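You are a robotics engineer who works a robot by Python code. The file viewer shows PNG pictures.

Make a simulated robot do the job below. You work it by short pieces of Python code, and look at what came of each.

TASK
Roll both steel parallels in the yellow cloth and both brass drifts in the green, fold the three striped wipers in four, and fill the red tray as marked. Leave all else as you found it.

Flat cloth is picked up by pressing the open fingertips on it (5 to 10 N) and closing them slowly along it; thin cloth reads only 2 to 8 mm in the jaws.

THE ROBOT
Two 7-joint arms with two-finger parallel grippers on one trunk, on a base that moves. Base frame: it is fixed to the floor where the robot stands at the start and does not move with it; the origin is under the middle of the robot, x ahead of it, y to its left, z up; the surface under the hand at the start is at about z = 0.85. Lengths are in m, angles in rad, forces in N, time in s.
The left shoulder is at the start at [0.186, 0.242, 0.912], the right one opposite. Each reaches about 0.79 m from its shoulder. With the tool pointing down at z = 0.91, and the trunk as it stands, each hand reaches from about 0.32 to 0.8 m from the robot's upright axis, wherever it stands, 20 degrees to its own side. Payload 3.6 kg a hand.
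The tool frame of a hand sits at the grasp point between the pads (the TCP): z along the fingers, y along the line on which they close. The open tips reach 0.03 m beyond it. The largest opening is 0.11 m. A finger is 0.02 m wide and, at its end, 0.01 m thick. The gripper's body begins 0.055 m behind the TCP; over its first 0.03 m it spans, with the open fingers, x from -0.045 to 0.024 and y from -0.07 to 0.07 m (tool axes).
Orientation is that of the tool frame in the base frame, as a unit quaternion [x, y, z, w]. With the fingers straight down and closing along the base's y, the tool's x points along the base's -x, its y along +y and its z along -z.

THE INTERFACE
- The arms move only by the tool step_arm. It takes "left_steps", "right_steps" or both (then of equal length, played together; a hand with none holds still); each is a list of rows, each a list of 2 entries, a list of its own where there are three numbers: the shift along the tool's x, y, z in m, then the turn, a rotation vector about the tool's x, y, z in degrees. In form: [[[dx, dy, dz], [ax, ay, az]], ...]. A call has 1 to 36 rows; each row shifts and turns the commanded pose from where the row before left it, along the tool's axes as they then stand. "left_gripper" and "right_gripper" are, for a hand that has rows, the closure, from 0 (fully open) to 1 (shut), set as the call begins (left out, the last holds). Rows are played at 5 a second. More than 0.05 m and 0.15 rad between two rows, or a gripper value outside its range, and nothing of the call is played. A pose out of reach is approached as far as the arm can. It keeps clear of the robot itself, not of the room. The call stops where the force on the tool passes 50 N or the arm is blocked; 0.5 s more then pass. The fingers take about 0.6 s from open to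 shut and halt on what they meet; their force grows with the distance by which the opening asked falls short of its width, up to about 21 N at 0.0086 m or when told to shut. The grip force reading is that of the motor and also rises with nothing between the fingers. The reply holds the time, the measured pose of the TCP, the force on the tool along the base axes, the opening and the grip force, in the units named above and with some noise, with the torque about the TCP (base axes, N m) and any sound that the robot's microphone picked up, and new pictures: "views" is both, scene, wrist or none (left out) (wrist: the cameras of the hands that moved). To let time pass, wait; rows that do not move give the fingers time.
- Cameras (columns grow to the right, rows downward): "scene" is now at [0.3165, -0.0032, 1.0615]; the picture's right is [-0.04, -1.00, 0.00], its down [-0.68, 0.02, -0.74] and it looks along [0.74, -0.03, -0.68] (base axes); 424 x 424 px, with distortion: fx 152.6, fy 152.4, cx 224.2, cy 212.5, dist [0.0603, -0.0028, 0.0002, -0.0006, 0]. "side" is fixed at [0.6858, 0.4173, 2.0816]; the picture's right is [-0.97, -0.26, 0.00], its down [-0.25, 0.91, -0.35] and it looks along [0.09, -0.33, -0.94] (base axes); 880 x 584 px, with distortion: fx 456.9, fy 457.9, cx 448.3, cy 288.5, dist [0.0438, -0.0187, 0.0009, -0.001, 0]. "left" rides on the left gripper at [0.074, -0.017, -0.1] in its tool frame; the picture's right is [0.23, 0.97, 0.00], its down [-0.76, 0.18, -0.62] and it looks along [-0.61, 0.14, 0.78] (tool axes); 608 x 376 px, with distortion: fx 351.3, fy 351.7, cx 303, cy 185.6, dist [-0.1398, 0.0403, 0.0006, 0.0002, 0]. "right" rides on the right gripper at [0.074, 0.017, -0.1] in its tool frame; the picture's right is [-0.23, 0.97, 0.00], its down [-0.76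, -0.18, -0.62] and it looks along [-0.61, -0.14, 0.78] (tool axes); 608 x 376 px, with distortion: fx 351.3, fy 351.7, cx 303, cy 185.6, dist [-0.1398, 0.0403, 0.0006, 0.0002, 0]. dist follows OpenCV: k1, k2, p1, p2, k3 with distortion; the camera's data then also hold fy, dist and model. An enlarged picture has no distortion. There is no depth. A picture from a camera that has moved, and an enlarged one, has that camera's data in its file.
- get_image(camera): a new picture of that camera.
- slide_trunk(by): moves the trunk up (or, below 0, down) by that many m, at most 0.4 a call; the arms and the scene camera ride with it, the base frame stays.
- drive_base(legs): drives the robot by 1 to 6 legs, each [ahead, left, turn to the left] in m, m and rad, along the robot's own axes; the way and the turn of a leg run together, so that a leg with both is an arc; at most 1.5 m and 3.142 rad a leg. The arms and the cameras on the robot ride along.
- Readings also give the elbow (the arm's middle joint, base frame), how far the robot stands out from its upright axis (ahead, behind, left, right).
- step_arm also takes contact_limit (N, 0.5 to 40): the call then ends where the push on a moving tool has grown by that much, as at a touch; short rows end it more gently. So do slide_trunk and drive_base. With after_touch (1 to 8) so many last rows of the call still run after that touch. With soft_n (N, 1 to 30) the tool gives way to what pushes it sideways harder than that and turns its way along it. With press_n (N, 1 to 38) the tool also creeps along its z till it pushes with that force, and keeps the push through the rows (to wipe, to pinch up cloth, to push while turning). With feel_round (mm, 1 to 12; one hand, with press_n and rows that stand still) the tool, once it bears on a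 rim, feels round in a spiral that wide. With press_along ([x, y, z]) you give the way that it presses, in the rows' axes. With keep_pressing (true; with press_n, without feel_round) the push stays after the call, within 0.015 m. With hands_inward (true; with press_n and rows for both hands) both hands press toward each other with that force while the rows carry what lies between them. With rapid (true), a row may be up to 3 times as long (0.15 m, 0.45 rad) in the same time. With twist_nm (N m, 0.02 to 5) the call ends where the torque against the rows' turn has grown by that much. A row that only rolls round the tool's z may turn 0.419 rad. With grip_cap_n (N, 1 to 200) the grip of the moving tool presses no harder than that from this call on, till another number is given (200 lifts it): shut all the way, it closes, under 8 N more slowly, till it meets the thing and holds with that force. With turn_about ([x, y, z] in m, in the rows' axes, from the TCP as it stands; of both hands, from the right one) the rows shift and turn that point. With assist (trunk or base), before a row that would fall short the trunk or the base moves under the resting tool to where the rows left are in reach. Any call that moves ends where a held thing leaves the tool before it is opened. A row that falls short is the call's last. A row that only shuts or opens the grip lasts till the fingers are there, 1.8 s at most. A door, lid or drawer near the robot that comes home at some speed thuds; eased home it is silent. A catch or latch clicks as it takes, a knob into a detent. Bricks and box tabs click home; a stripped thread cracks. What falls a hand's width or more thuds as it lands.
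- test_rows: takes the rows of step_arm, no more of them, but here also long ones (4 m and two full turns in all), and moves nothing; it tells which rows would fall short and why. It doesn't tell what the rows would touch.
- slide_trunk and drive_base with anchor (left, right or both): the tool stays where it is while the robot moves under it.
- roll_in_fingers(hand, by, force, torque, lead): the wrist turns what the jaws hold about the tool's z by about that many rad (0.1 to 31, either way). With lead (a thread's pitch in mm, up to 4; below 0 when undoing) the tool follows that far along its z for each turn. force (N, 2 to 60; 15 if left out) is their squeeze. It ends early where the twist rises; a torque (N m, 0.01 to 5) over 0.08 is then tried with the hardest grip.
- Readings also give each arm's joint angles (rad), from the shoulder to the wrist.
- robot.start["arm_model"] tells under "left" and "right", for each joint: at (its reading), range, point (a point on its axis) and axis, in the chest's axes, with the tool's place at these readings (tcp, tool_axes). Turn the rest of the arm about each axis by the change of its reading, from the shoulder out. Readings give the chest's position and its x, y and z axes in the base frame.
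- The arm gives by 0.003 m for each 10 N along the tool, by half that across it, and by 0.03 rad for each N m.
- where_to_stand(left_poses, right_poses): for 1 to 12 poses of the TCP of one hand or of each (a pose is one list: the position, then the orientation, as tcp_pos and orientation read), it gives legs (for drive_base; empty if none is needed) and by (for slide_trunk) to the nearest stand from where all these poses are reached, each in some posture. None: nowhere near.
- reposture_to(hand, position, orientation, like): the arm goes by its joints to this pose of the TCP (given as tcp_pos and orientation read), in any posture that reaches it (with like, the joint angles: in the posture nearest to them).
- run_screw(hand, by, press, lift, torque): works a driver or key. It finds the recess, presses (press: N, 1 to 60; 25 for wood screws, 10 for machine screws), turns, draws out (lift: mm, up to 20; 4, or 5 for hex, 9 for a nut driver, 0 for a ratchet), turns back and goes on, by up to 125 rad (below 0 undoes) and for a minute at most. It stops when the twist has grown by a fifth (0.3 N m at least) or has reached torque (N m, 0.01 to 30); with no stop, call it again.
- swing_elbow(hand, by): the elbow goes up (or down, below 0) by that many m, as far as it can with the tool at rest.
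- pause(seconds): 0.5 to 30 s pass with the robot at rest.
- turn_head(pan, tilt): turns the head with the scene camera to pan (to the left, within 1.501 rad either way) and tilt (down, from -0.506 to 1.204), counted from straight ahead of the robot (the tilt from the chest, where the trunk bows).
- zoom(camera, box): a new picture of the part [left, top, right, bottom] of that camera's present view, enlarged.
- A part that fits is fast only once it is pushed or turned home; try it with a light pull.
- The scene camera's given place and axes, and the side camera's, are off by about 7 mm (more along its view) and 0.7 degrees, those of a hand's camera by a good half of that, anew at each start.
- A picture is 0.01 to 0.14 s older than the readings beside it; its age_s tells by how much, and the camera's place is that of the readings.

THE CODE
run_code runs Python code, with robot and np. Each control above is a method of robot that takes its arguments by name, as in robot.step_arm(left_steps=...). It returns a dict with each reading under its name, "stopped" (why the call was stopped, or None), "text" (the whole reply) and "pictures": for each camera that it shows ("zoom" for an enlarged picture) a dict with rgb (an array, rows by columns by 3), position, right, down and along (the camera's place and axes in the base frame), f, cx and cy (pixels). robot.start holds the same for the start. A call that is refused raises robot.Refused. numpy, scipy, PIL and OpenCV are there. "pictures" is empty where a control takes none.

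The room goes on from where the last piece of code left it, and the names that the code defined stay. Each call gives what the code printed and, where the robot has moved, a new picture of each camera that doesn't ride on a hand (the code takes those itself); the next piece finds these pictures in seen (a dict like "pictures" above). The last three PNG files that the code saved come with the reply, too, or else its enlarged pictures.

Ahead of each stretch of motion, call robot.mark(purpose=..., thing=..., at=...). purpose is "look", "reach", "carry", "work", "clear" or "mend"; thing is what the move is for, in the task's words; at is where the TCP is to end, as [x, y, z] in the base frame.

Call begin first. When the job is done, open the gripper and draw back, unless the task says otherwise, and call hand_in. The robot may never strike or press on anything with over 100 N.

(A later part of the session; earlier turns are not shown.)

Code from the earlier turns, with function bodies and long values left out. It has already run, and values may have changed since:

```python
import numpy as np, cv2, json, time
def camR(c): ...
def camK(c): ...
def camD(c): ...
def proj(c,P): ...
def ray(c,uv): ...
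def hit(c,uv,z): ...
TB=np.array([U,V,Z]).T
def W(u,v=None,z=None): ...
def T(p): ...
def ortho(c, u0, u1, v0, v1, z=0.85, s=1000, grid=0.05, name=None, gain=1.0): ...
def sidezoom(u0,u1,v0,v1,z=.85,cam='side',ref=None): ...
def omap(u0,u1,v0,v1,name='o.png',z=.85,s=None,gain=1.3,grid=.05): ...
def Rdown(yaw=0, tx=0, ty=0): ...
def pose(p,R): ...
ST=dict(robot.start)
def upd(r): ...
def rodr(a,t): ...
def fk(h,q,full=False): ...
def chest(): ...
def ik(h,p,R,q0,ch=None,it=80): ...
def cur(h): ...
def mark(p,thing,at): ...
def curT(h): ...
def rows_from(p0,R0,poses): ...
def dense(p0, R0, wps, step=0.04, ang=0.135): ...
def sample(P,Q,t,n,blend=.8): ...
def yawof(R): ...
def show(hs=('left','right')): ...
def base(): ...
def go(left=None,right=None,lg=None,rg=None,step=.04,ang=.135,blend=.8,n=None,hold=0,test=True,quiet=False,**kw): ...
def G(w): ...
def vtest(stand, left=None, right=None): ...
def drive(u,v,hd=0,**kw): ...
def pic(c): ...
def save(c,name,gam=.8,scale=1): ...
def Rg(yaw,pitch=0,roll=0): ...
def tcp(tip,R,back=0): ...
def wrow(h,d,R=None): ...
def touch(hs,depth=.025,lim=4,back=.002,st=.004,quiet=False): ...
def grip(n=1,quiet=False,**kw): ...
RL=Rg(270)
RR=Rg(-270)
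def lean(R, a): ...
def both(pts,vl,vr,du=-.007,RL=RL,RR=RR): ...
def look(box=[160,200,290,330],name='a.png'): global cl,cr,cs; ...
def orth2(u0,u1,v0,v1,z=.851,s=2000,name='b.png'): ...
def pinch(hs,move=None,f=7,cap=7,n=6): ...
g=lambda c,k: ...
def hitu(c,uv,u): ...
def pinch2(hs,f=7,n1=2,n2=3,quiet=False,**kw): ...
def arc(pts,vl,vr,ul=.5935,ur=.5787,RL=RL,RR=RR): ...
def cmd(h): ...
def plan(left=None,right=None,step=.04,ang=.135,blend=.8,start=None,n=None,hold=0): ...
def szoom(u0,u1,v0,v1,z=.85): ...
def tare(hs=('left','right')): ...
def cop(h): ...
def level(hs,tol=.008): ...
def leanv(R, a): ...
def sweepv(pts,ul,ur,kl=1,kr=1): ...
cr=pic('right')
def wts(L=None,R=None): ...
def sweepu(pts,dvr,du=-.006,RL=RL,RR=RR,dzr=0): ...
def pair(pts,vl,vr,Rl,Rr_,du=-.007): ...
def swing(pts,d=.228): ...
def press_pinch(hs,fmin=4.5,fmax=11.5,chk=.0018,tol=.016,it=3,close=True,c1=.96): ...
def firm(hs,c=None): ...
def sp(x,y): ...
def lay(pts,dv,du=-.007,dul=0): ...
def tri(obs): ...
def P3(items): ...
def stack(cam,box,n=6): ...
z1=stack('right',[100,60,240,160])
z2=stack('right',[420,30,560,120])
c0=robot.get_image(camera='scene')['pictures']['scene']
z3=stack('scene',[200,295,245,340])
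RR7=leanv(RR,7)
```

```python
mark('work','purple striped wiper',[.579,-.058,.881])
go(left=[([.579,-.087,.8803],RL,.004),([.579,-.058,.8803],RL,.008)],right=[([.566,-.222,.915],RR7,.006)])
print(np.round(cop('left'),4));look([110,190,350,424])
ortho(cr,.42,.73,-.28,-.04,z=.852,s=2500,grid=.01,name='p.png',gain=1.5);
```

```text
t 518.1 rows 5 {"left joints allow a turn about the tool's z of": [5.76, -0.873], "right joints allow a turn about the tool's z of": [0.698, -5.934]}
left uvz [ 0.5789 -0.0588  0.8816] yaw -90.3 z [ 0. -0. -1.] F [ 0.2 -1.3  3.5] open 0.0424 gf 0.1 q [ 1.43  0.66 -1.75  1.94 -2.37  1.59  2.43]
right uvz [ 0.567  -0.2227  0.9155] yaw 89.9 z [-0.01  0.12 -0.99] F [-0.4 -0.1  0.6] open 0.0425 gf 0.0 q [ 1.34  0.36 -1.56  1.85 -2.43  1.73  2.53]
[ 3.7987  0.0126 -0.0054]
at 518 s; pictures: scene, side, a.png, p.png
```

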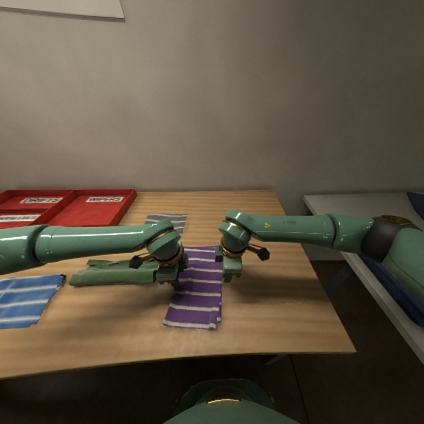

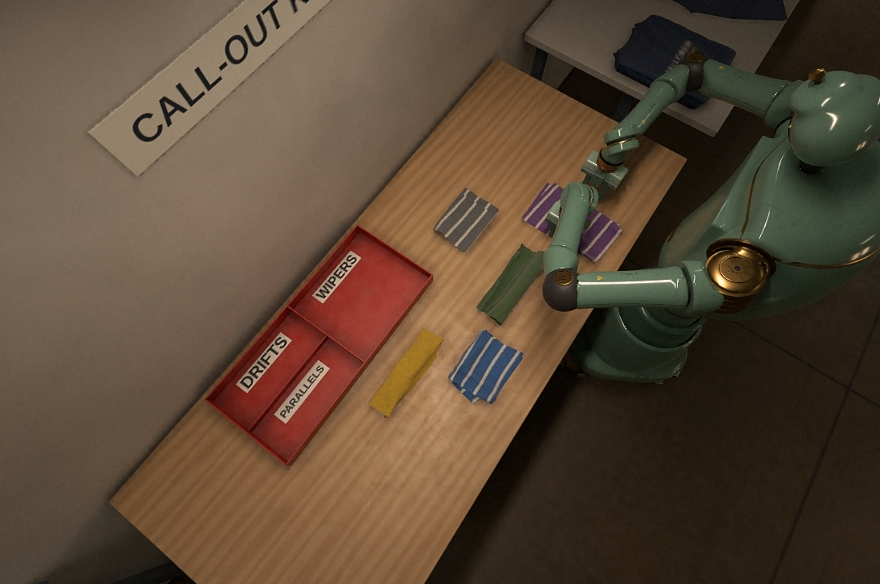

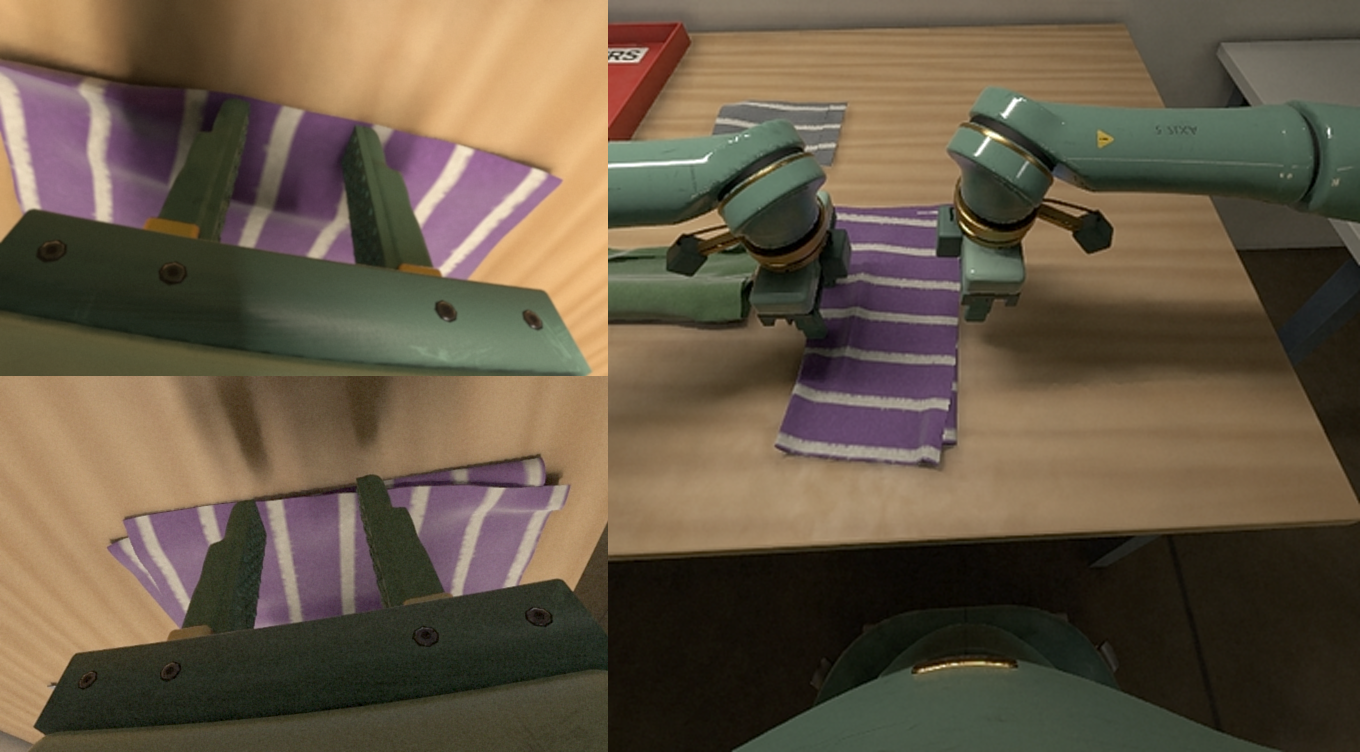

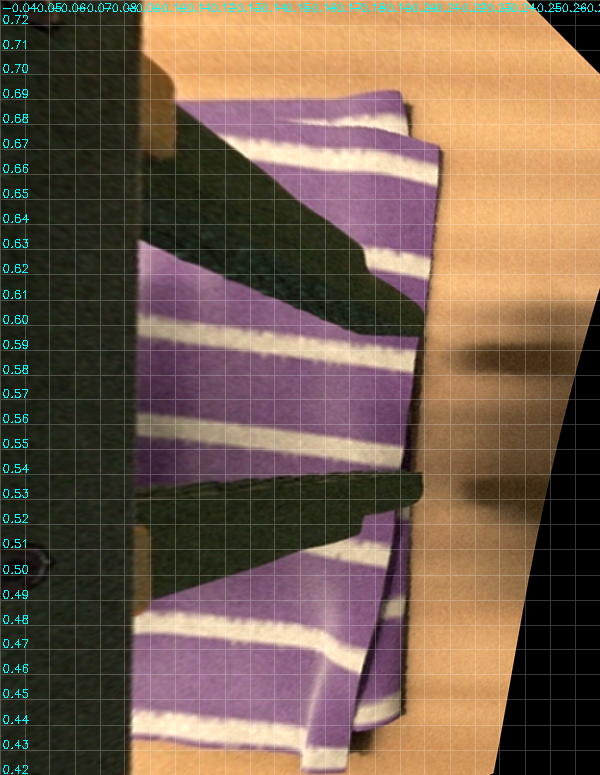

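```python
z3=stack('scene',[155,280,230,340]);save(z3,'d.png',.6,2.2)
z1=stack('right',[90,60,590,200]);save(z1,'b.png',.55,2)
z2=sidezoom(.42,.74,-.25,-.02);save(z2,'c.png',.7,1.3)
```

```text
at 518 s; pictures: d.png, b.png, c.png
```

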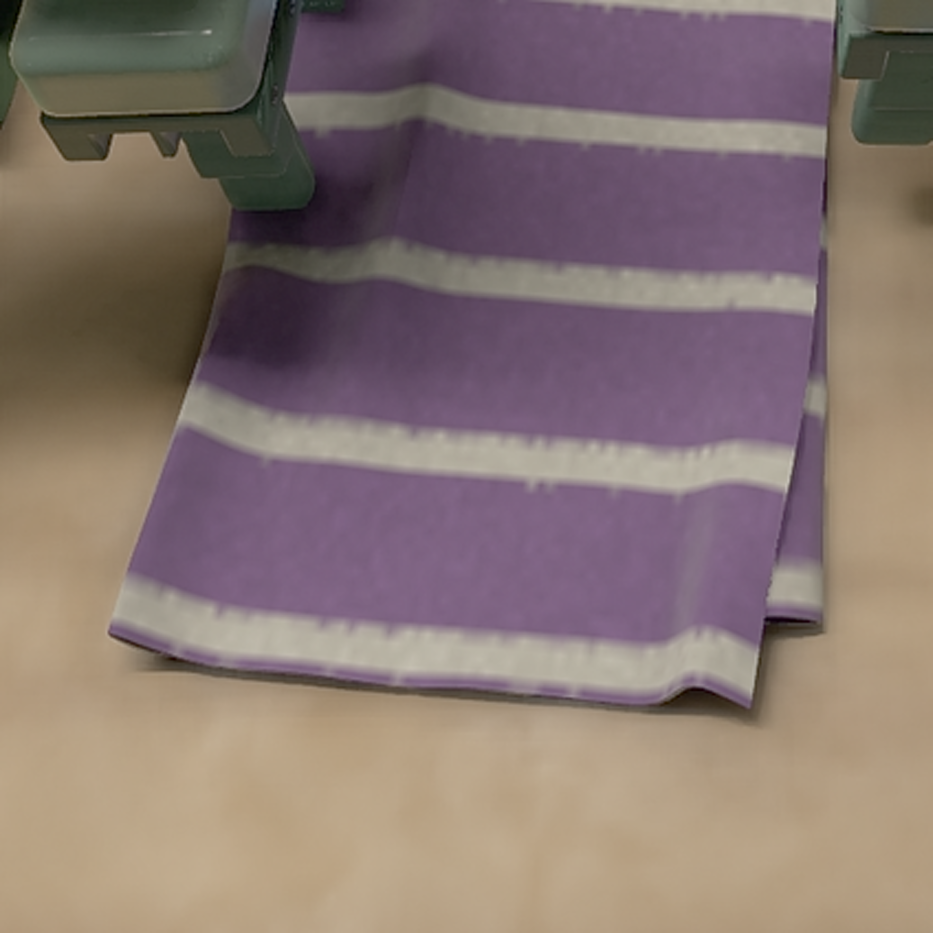

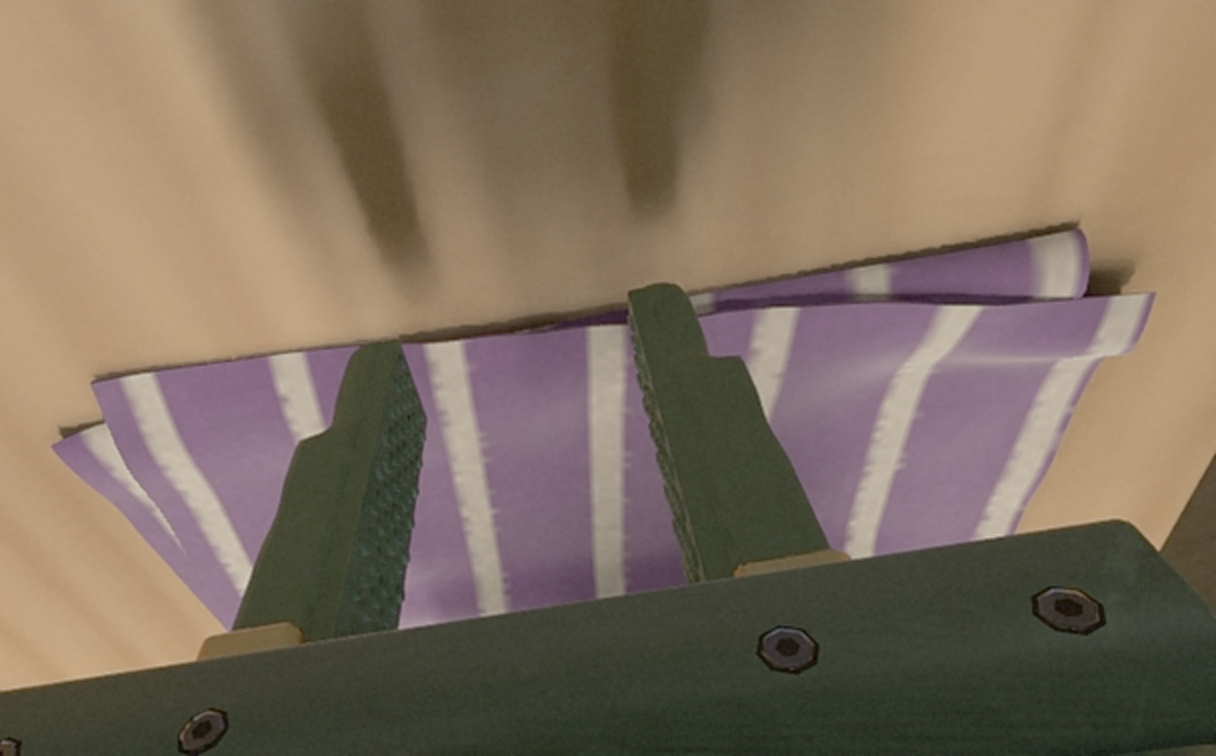

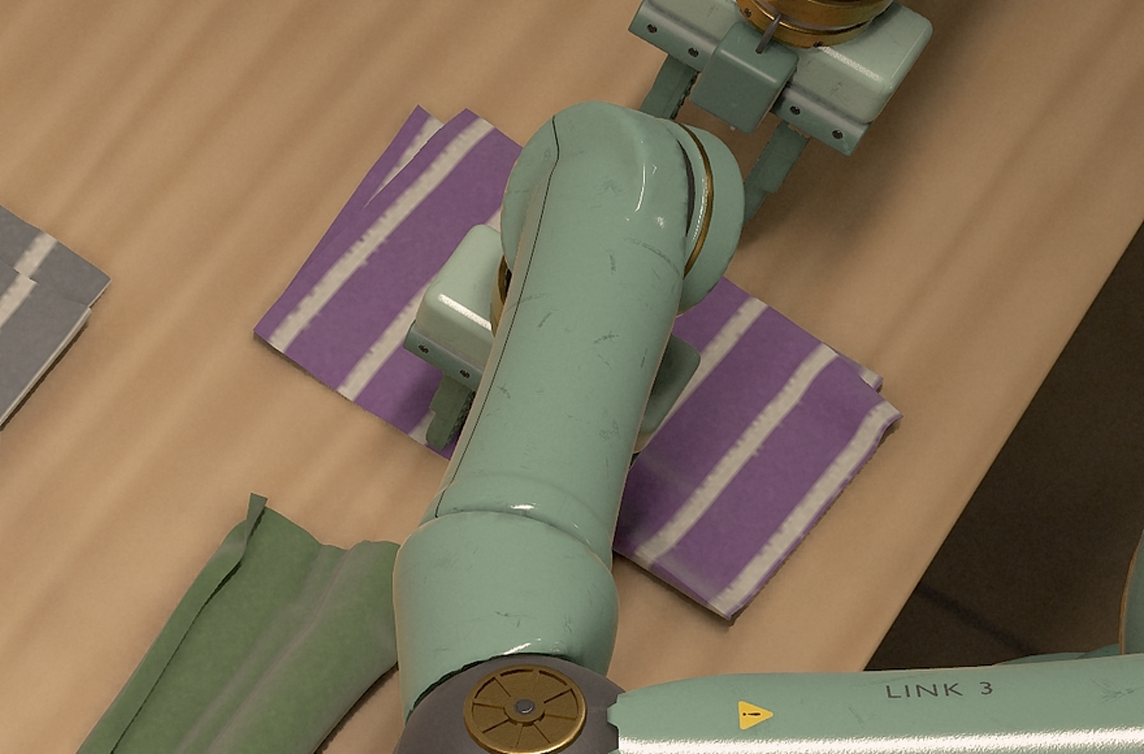

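```python
RR5=leanv(Rg(-275),5)
mark('reach','purple striped wiper',[.562,-.202,.882])
go(right=[(tcp([.562,-.207,.861],RR5),RR5,.02),(tcp([.562,-.207,.8512],RR5),RR5,.006)])
print(np.round(cop('right'),4))
z1=stack('right',[150,40,470,200],3);save(z1,'b.png',.55,2)
```

```text
t 519.2 rows 4 {"right joints allow a turn about the tool's z of": [0.524, -5.934]}
right uvz [ 0.5616 -0.2098  0.8826] yaw 85.3 z [ 0.    0.09 -1.  ] F [-0.7 -0.2  4.6] open 0.0425 gf 0.1 q [ 1.28  0.3  -1.59  1.79 -2.5   1.72  2.63]
[ 4.2126  0.0212 -0.0283]
at 519 s; pictures: scene, side, b.png
```

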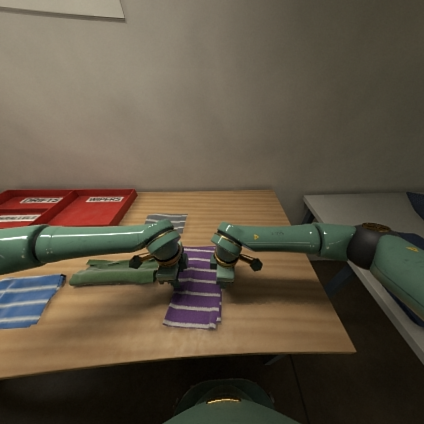

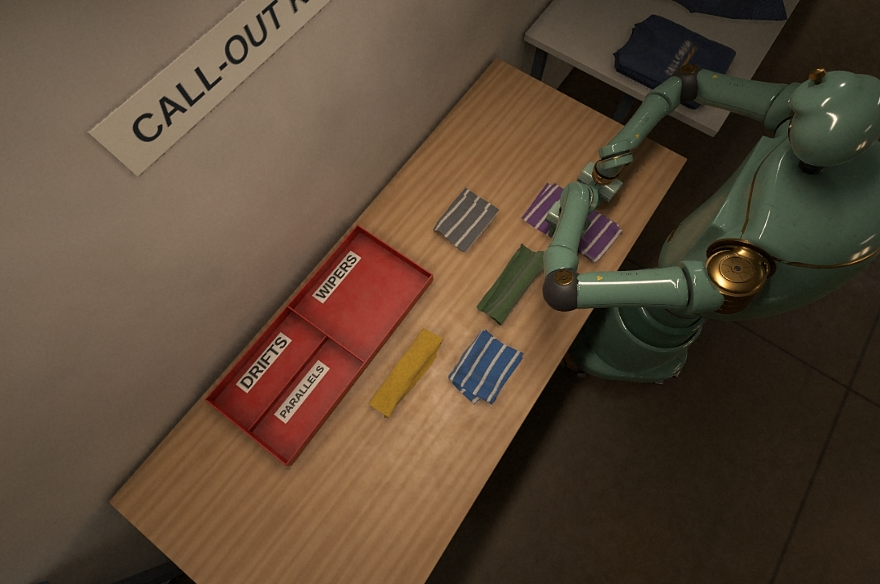

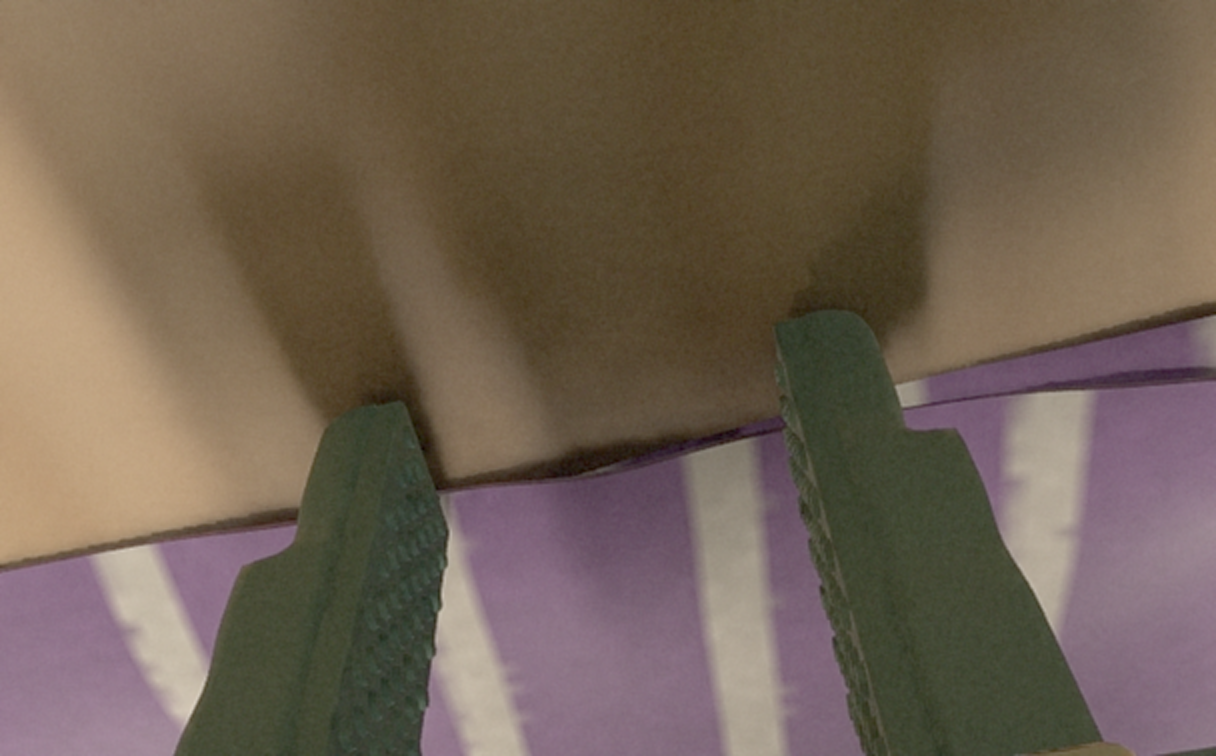

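```python
w1=wrow('right',[0,0,-.0006]);w2=wrow('right',[0,.004,0])
upd(robot.step_arm(right_steps=[[w1[0],[-.5,0,0]],w2,w2]));show();print(np.round(cop('right'),4),np.round(cop('left'),4))
z1=stack('right',[150,40,470,200],3);save(z1,'b.png',.55,2)
```

```text
left uvz [ 0.579  -0.0583  0.8816] yaw -90.3 z [ 0. -0. -1.] F [-0.  -1.2  3.4] open 0.0424 gf 0.0 q [ 1.43  0.66 -1.75  1.94 -2.37  1.59  2.43]
right uvz [ 0.5614 -0.2024  0.8825] yaw 85.2 z [-0.01  0.09 -1.  ] F [ 0.  -1.6  4.9] open 0.0424 gf 0.2 q [ 1.28  0.28 -1.59  1.76 -2.49  1.72  2.63]
[ 4.6351  0.0053 -0.0234] [ 3.6996  0.0184 -0.0024]
at 520 s; pictures: scene, side, b.png
```

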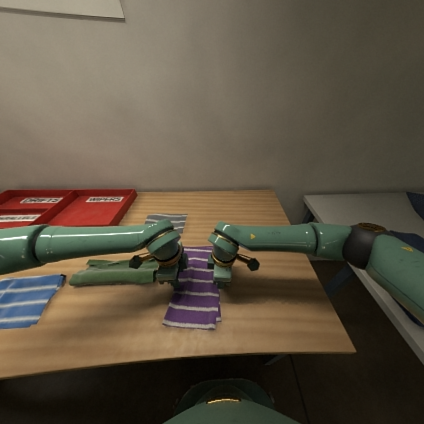

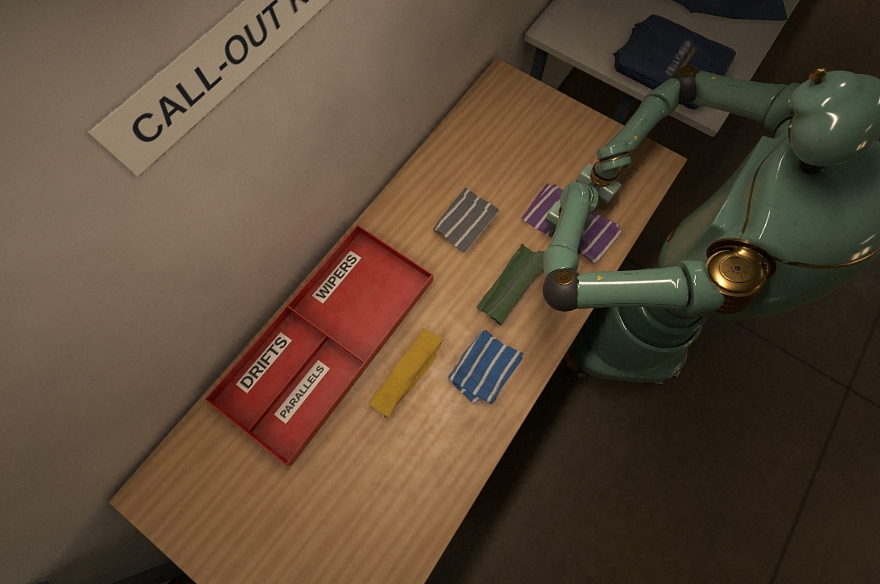

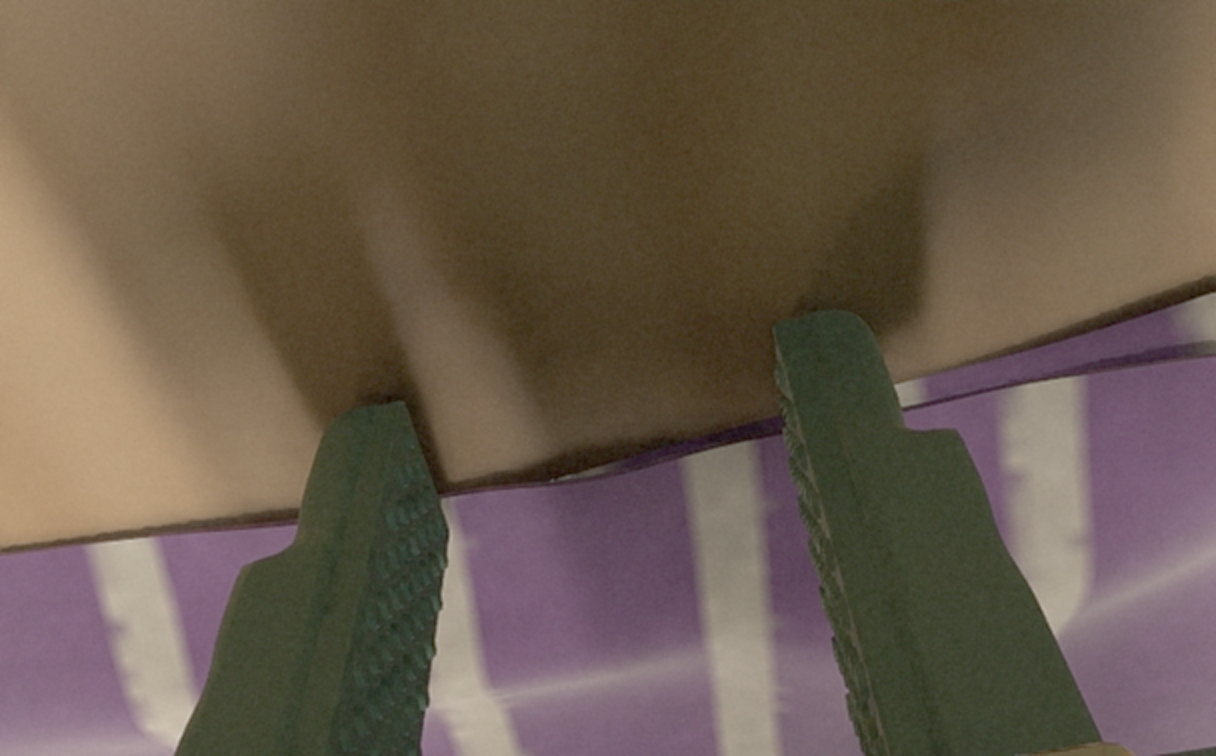

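```python
P=T(hit(z1,np.array([[405,403],[441,492],[447,512],[776,325],[783,418],[783,432],[900,385],[903,408],[298,522]])/2,.8522)).round(4);print(P)
p,R=curT('right');Rt=TB.T@R
for sy in(-1,1):
    for sx in(-1,1):
        q=p+Rt@np.array([sx*.01,sy*.0212,.03]);print(q.round(4),(proj(z1,W(q)[None])[0]*2).round())
```

```text
[[ 0.579  -0.2122  0.8522]
 [ 0.5799 -0.1991  0.8522]
 [ 0.5803 -0.196   0.8522]
 [ 0.5364 -0.2083  0.8522]
 [ 0.5381 -0.196   0.8522]
 [ 0.5385 -0.194   0.8522]
 [ 0.5244 -0.196   0.8522]
 [ 0.5245 -0.1927  0.8522]
 [ 0.5982 -0.2006  0.8522]]
[ 0.5831 -0.1915  0.8532] [439. 549.]
[ 0.5814 -0.2114  0.8514] [389. 411.]
[ 0.5409 -0.188   0.8539] [776. 485.]
[ 0.5392 -0.2079  0.8521] [752. 335.]
at 520 s; pictures: none, as the robot has not moved
```

```python
press_pinch(['left','right'],fmin=5.5,close=False,it=2,tol=.014)
print(np.round(cop('left'),4),np.round(cop('right'),4))
grip(1,left=1,right=1);print(ST['t']);look([110,190,350,424])
z1=stack('right',[150,40,470,200],3);save(z1,'b.png',.55,2)
```

```text
left cop [ 3.6996  0.0184 -0.0024] fix 0.0013 -0.44
right cop [ 4.6351  0.0053 -0.0234] fix 0.001 0
left cop [ 4.8908 -0.0203 -0.0017] fix 0.0009 0
right cop [ 6.101   0.0025 -0.0174] fix 0 0
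[ 8.4957 -0.0177 -0.0013] [ 5.3847  0.0027 -0.0189]
left uvz [ 0.5789 -0.0582  0.8816] yaw -90.3 z [ 0.01 -0.   -1.  ] F [-0.2  0.2  8. ] open 0.0084 gf 7.6 q [ 1.43  0.66 -1.75  1.94 -2.38  1.59  2.43]
right uvz [ 0.5615 -0.2019  0.8824] yaw 85.2 z [-0.01  0.09 -1.  ] F [ 0.  -0.6  6.1] open 0.0054 gf 3.0 q [ 1.28  0.28 -1.59  1.76 -2.49  1.72  2.63]
526.1
at 526 s; pictures: scene, side, a.png, b.png
```

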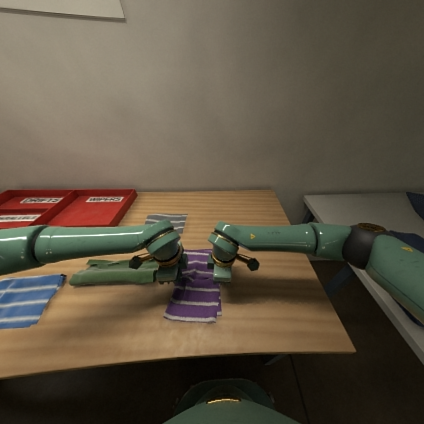

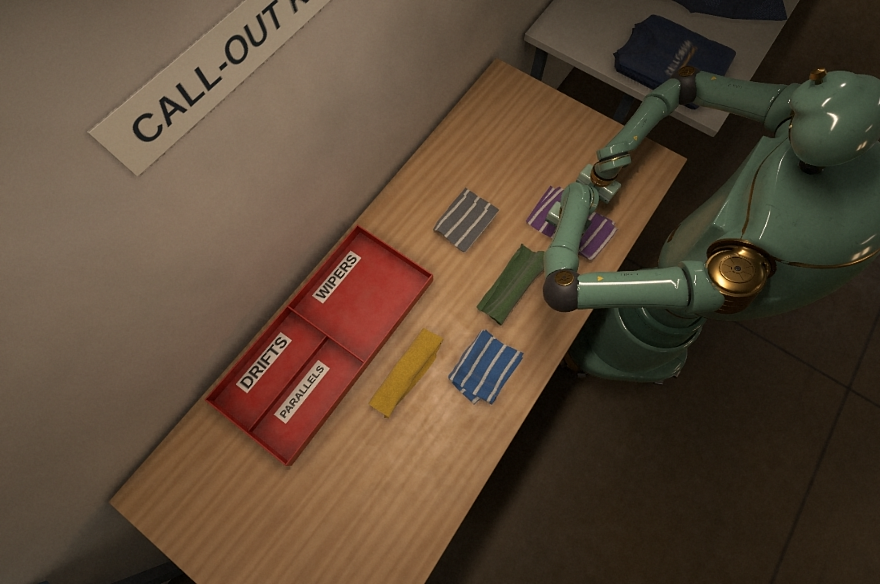

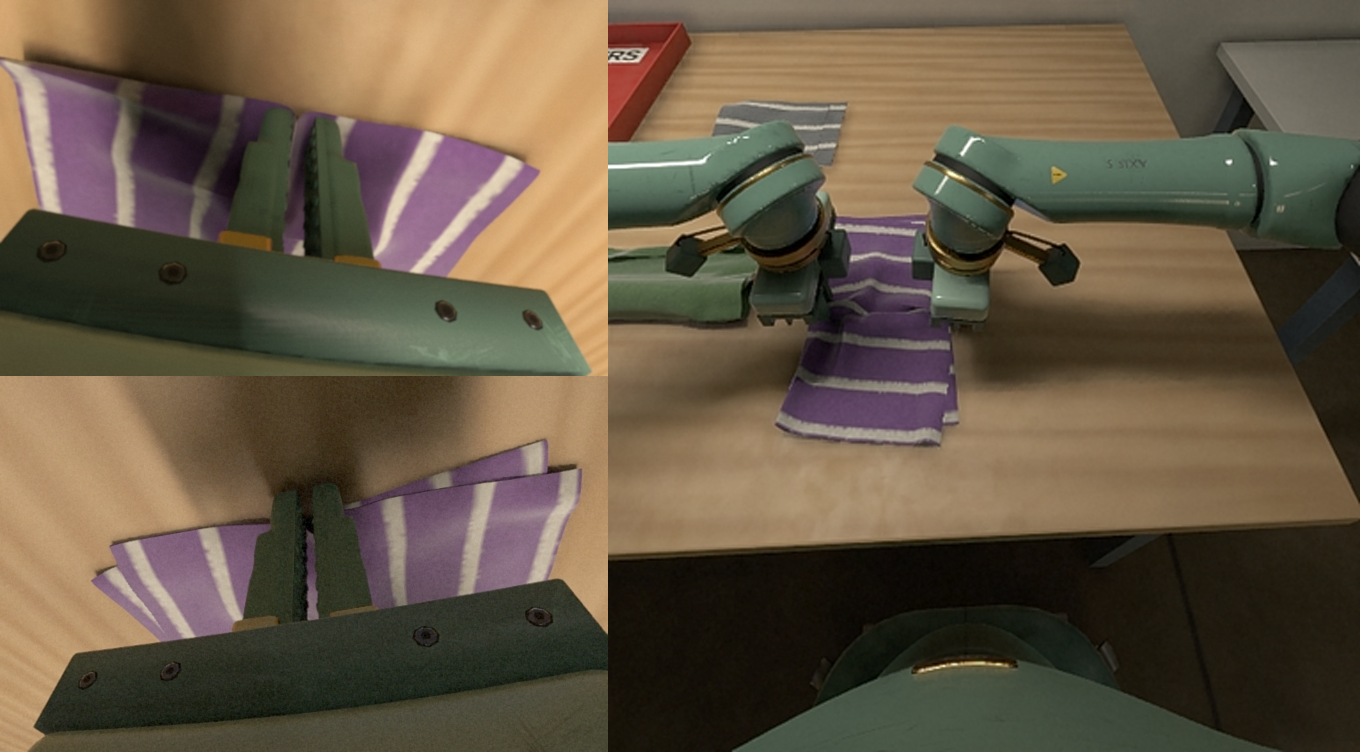

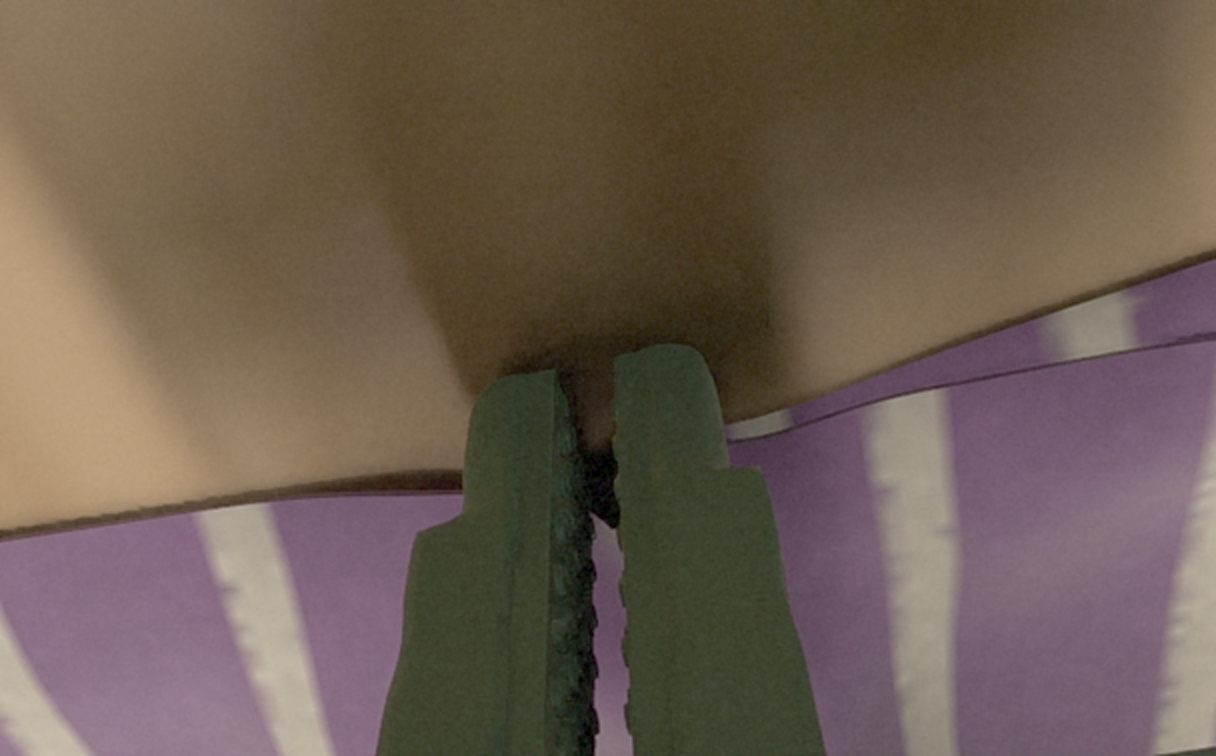

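```python
mark('work','purple striped wiper',[.579,-.056,1.03])
RR3=leanv(RR,4)
go(left=[([.579,-.058,.90],RL,.012),([.579,-.056,1.03],RL,.03)],right=[(tcp([.562,-.1995,.871],RR5),RR5,.012),(tcp([.570,-.201,1.0],RR3),RR3,.03)],hold=1)
look([140,190,290,340])
```

```text
t 528.1 rows 8 {"left joints allow a turn about the tool's z of": [5.411, -1.047], "right joints allow a turn about the tool's z of": [0.873, -5.585]}
left uvz [ 0.58   -0.0559  1.029 ] yaw -89.7 z [-0.  0. -1.] F [ 0.2 -0.2 -0.9] open 0.0036 gf 20.4 q [ 1.74  0.71 -1.63  2.06 -2.14  1.86  2.33]
right uvz [ 0.5697 -0.2024  1.0291] yaw 89.9 z [ 0.    0.06 -1.  ] F [-0.3 -0.1  0.3] open 0.0022 gf 19.9 q [ 1.58  0.27 -1.46  1.85 -2.29  1.97  2.5 ]
at 528 s; pictures: scene, side, a.png
```

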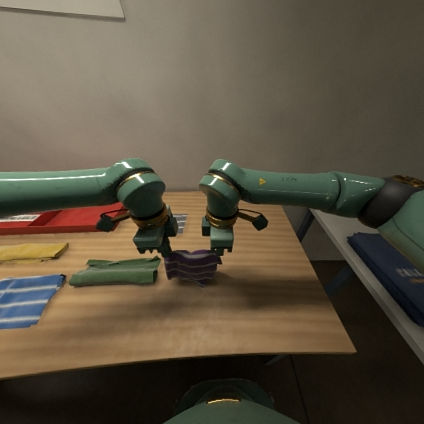

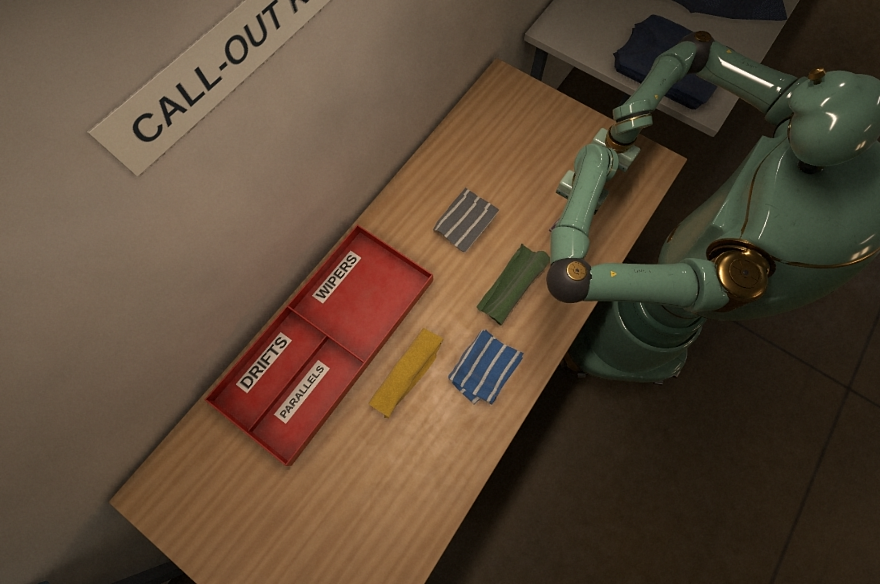

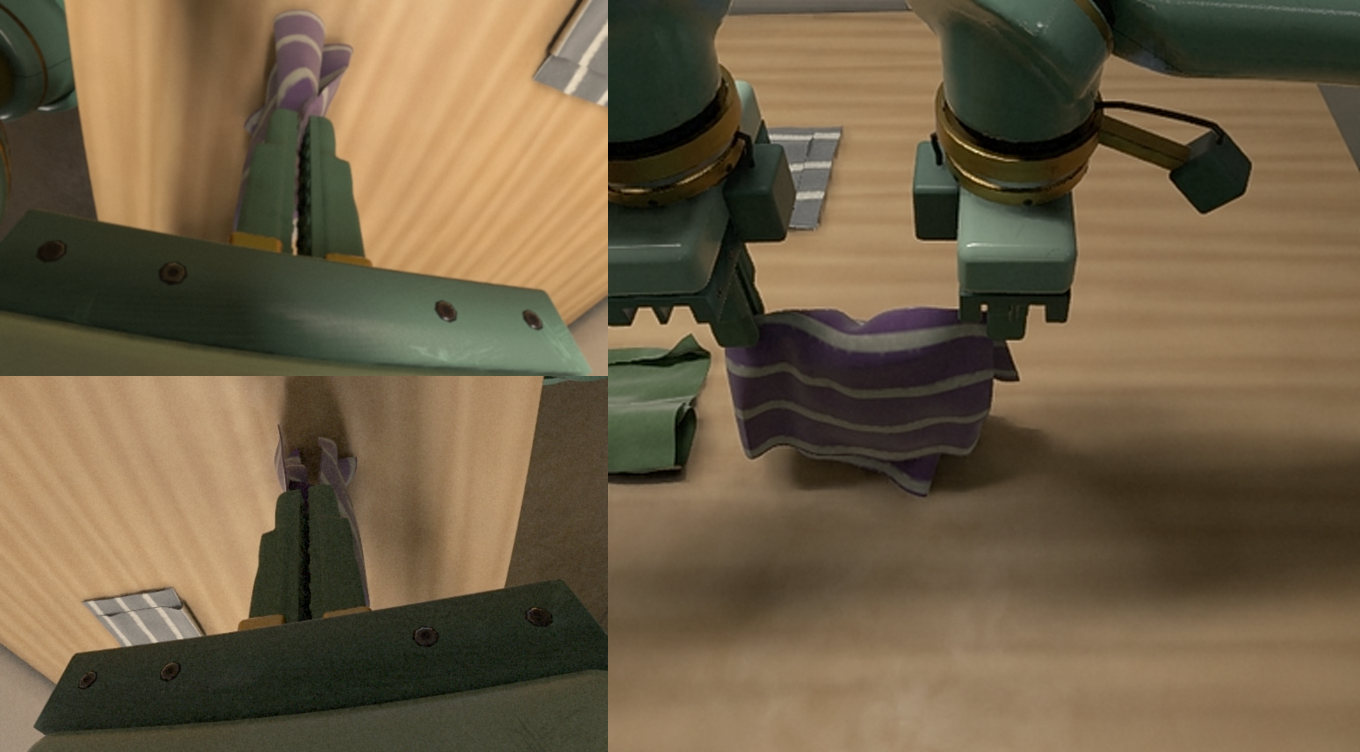

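```python
z3=stack('scene',[158,238,230,296]);save(z3,'d.png',.5,2.2)
z1=stack('right',[230,20,400,150]);save(z1,'b.png',.5,2)
z2=stack('left',[220,0,390,150]);save(z2,'c.png',.7,2)
```

```text
at 529 s; pictures: d.png, b.png, c.png
```

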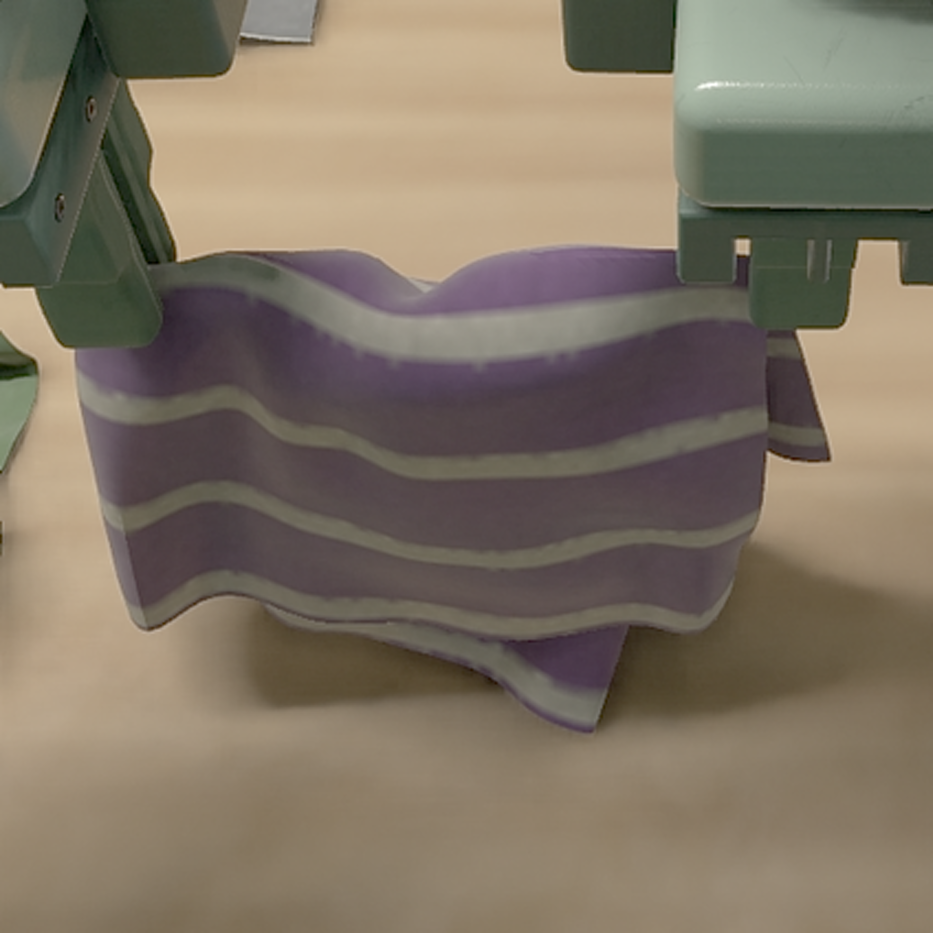

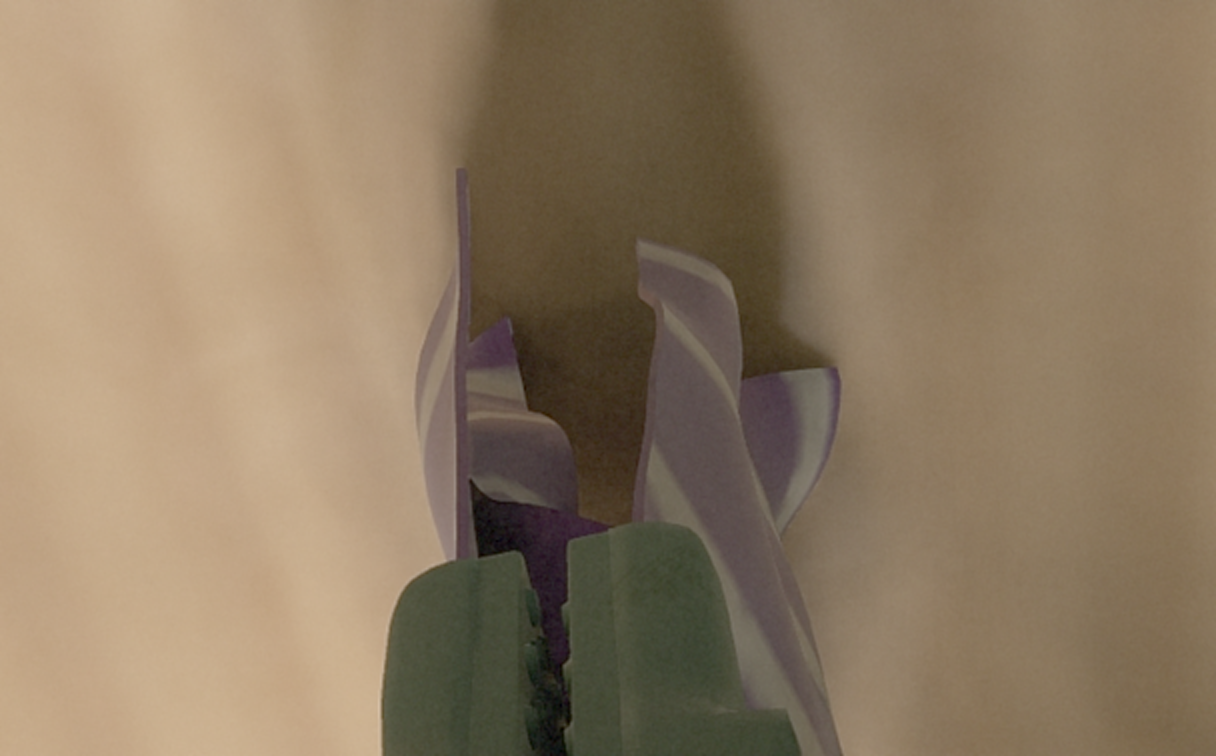

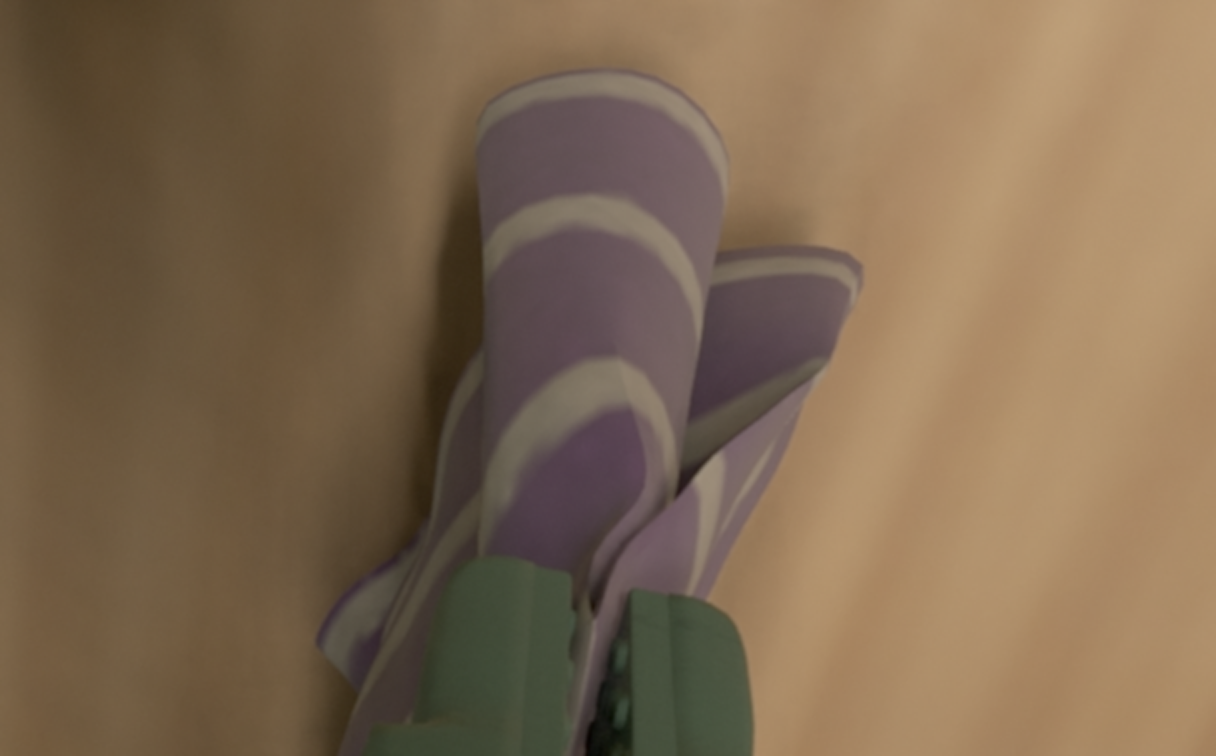

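```python
for z in(.99,.97,.95,.93,.91):
    print(z,T(hit(z1,np.array([[470,480],[545,508],[620,530]])/2,z)).round(3).tolist())
print('inner near corner',P3([(z3,[595,732],2.2),(z1,[838,368],2)]))
print('inner far corner (table)',T(hit(z1,np.array([[510,320]])/2,.852)))
print('outer near corner',P3([(z3,[705,632],2.2),(z1,[640,240],2)]))
print('outer far corner',P3([(z3,[830,460],2.2),(z1,[462,170],2)]))
print('near crease end',P3([(z3,[150,630],2.2),(z2,[600,70],2)]))
print('far crease end',T(hit(z2,np.array([[860,262]])/2,.89)))
print(T(np.array(z1['position'])),T(np.array(z2['position'])))
```

```text
0.99 [[0.572, -0.214, 0.99], [0.567, -0.21, 0.99], [0.562, -0.207, 0.99]]
0.97 [[0.575, -0.203, 0.97], [0.569, -0.199, 0.97], [0.563, -0.195, 0.97]]
0.95 [[0.578, -0.193, 0.95], [0.572, -0.188, 0.95], [0.565, -0.184, 0.95]]
0.93 [[0.581, -0.183, 0.93], [0.574, -0.177, 0.93], [0.566, -0.172, 0.93]]
0.91 [[0.584, -0.172, 0.91], [0.576, -0.166, 0.91], [0.568, -0.161, 0.91]]
inner near corner (array([ 0.5349, -0.1488,  0.8556]), array([0.1, 0.3]))
inner far corner (table) [[ 0.5805 -0.1657  0.852 ]]
outer near corner (array([ 0.5591, -0.1756,  0.8573]), array([1.3, 2.7]))
outer far corner (array([ 0.5752, -0.2098,  0.9138]), array([0.2, 0.6]))
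near crease end (array([ 0.5709, -0.0318,  0.851 ]), array([ 9.9, 18.1]))
far crease end [[ 0.6141 -0.0426  0.89  ]]
[ 0.5523 -0.2832  1.1243] [0.5627 0.0191 1.1298]
at 529 s; pictures: none, as the robot has not moved
```

```python
mark('mend','purple striped wiper',[.56,-.24,1.245])
go(left=[([.58,-.04,1.05],RL,.03),([.57,.02,1.10],Rg(230),.04),([.56,.03,1.12],leanv(Rg(180),-25),.04)],
   right=[([.568,-.207,1.07],RR3,.03),([.562,-.23,1.18],Rg(-215),.04),([.56,-.24,1.245],Rg(-150),.04)],lg=G(.06),hold=3)
look([110,90,340,320])
```

```text
t 533.1 rows 20 {'left_mean force': [0.24, -0.32, -0.23], 'right_mean force': [-0.49, -0.06, 0.07], "left joints allow a turn about the tool's z of": [3.316, -2.443], "right joints allow a turn about the tool's z of": [3.142, -3.142]}
left uvz [0.5598 0.0303 1.1197] yaw 179.9 z [ 0.   -0.42 -0.91] F [ 0.3 -0.4 -0.5] open 0.0602 gf 0.0 q [ 1.87  1.22 -1.54  2.13 -1.63  1.62  0.42]
right uvz [ 0.5596 -0.2398  1.2446] yaw -150.0 z [ 0.  0. -1.] F [-0.4 -0.1  0.1] open 0.0022 gf 21.2 q [ 2.22  0.32 -1.52  1.7  -1.77  2.13  0.18]
at 533 s; pictures: scene, side, a.png
```

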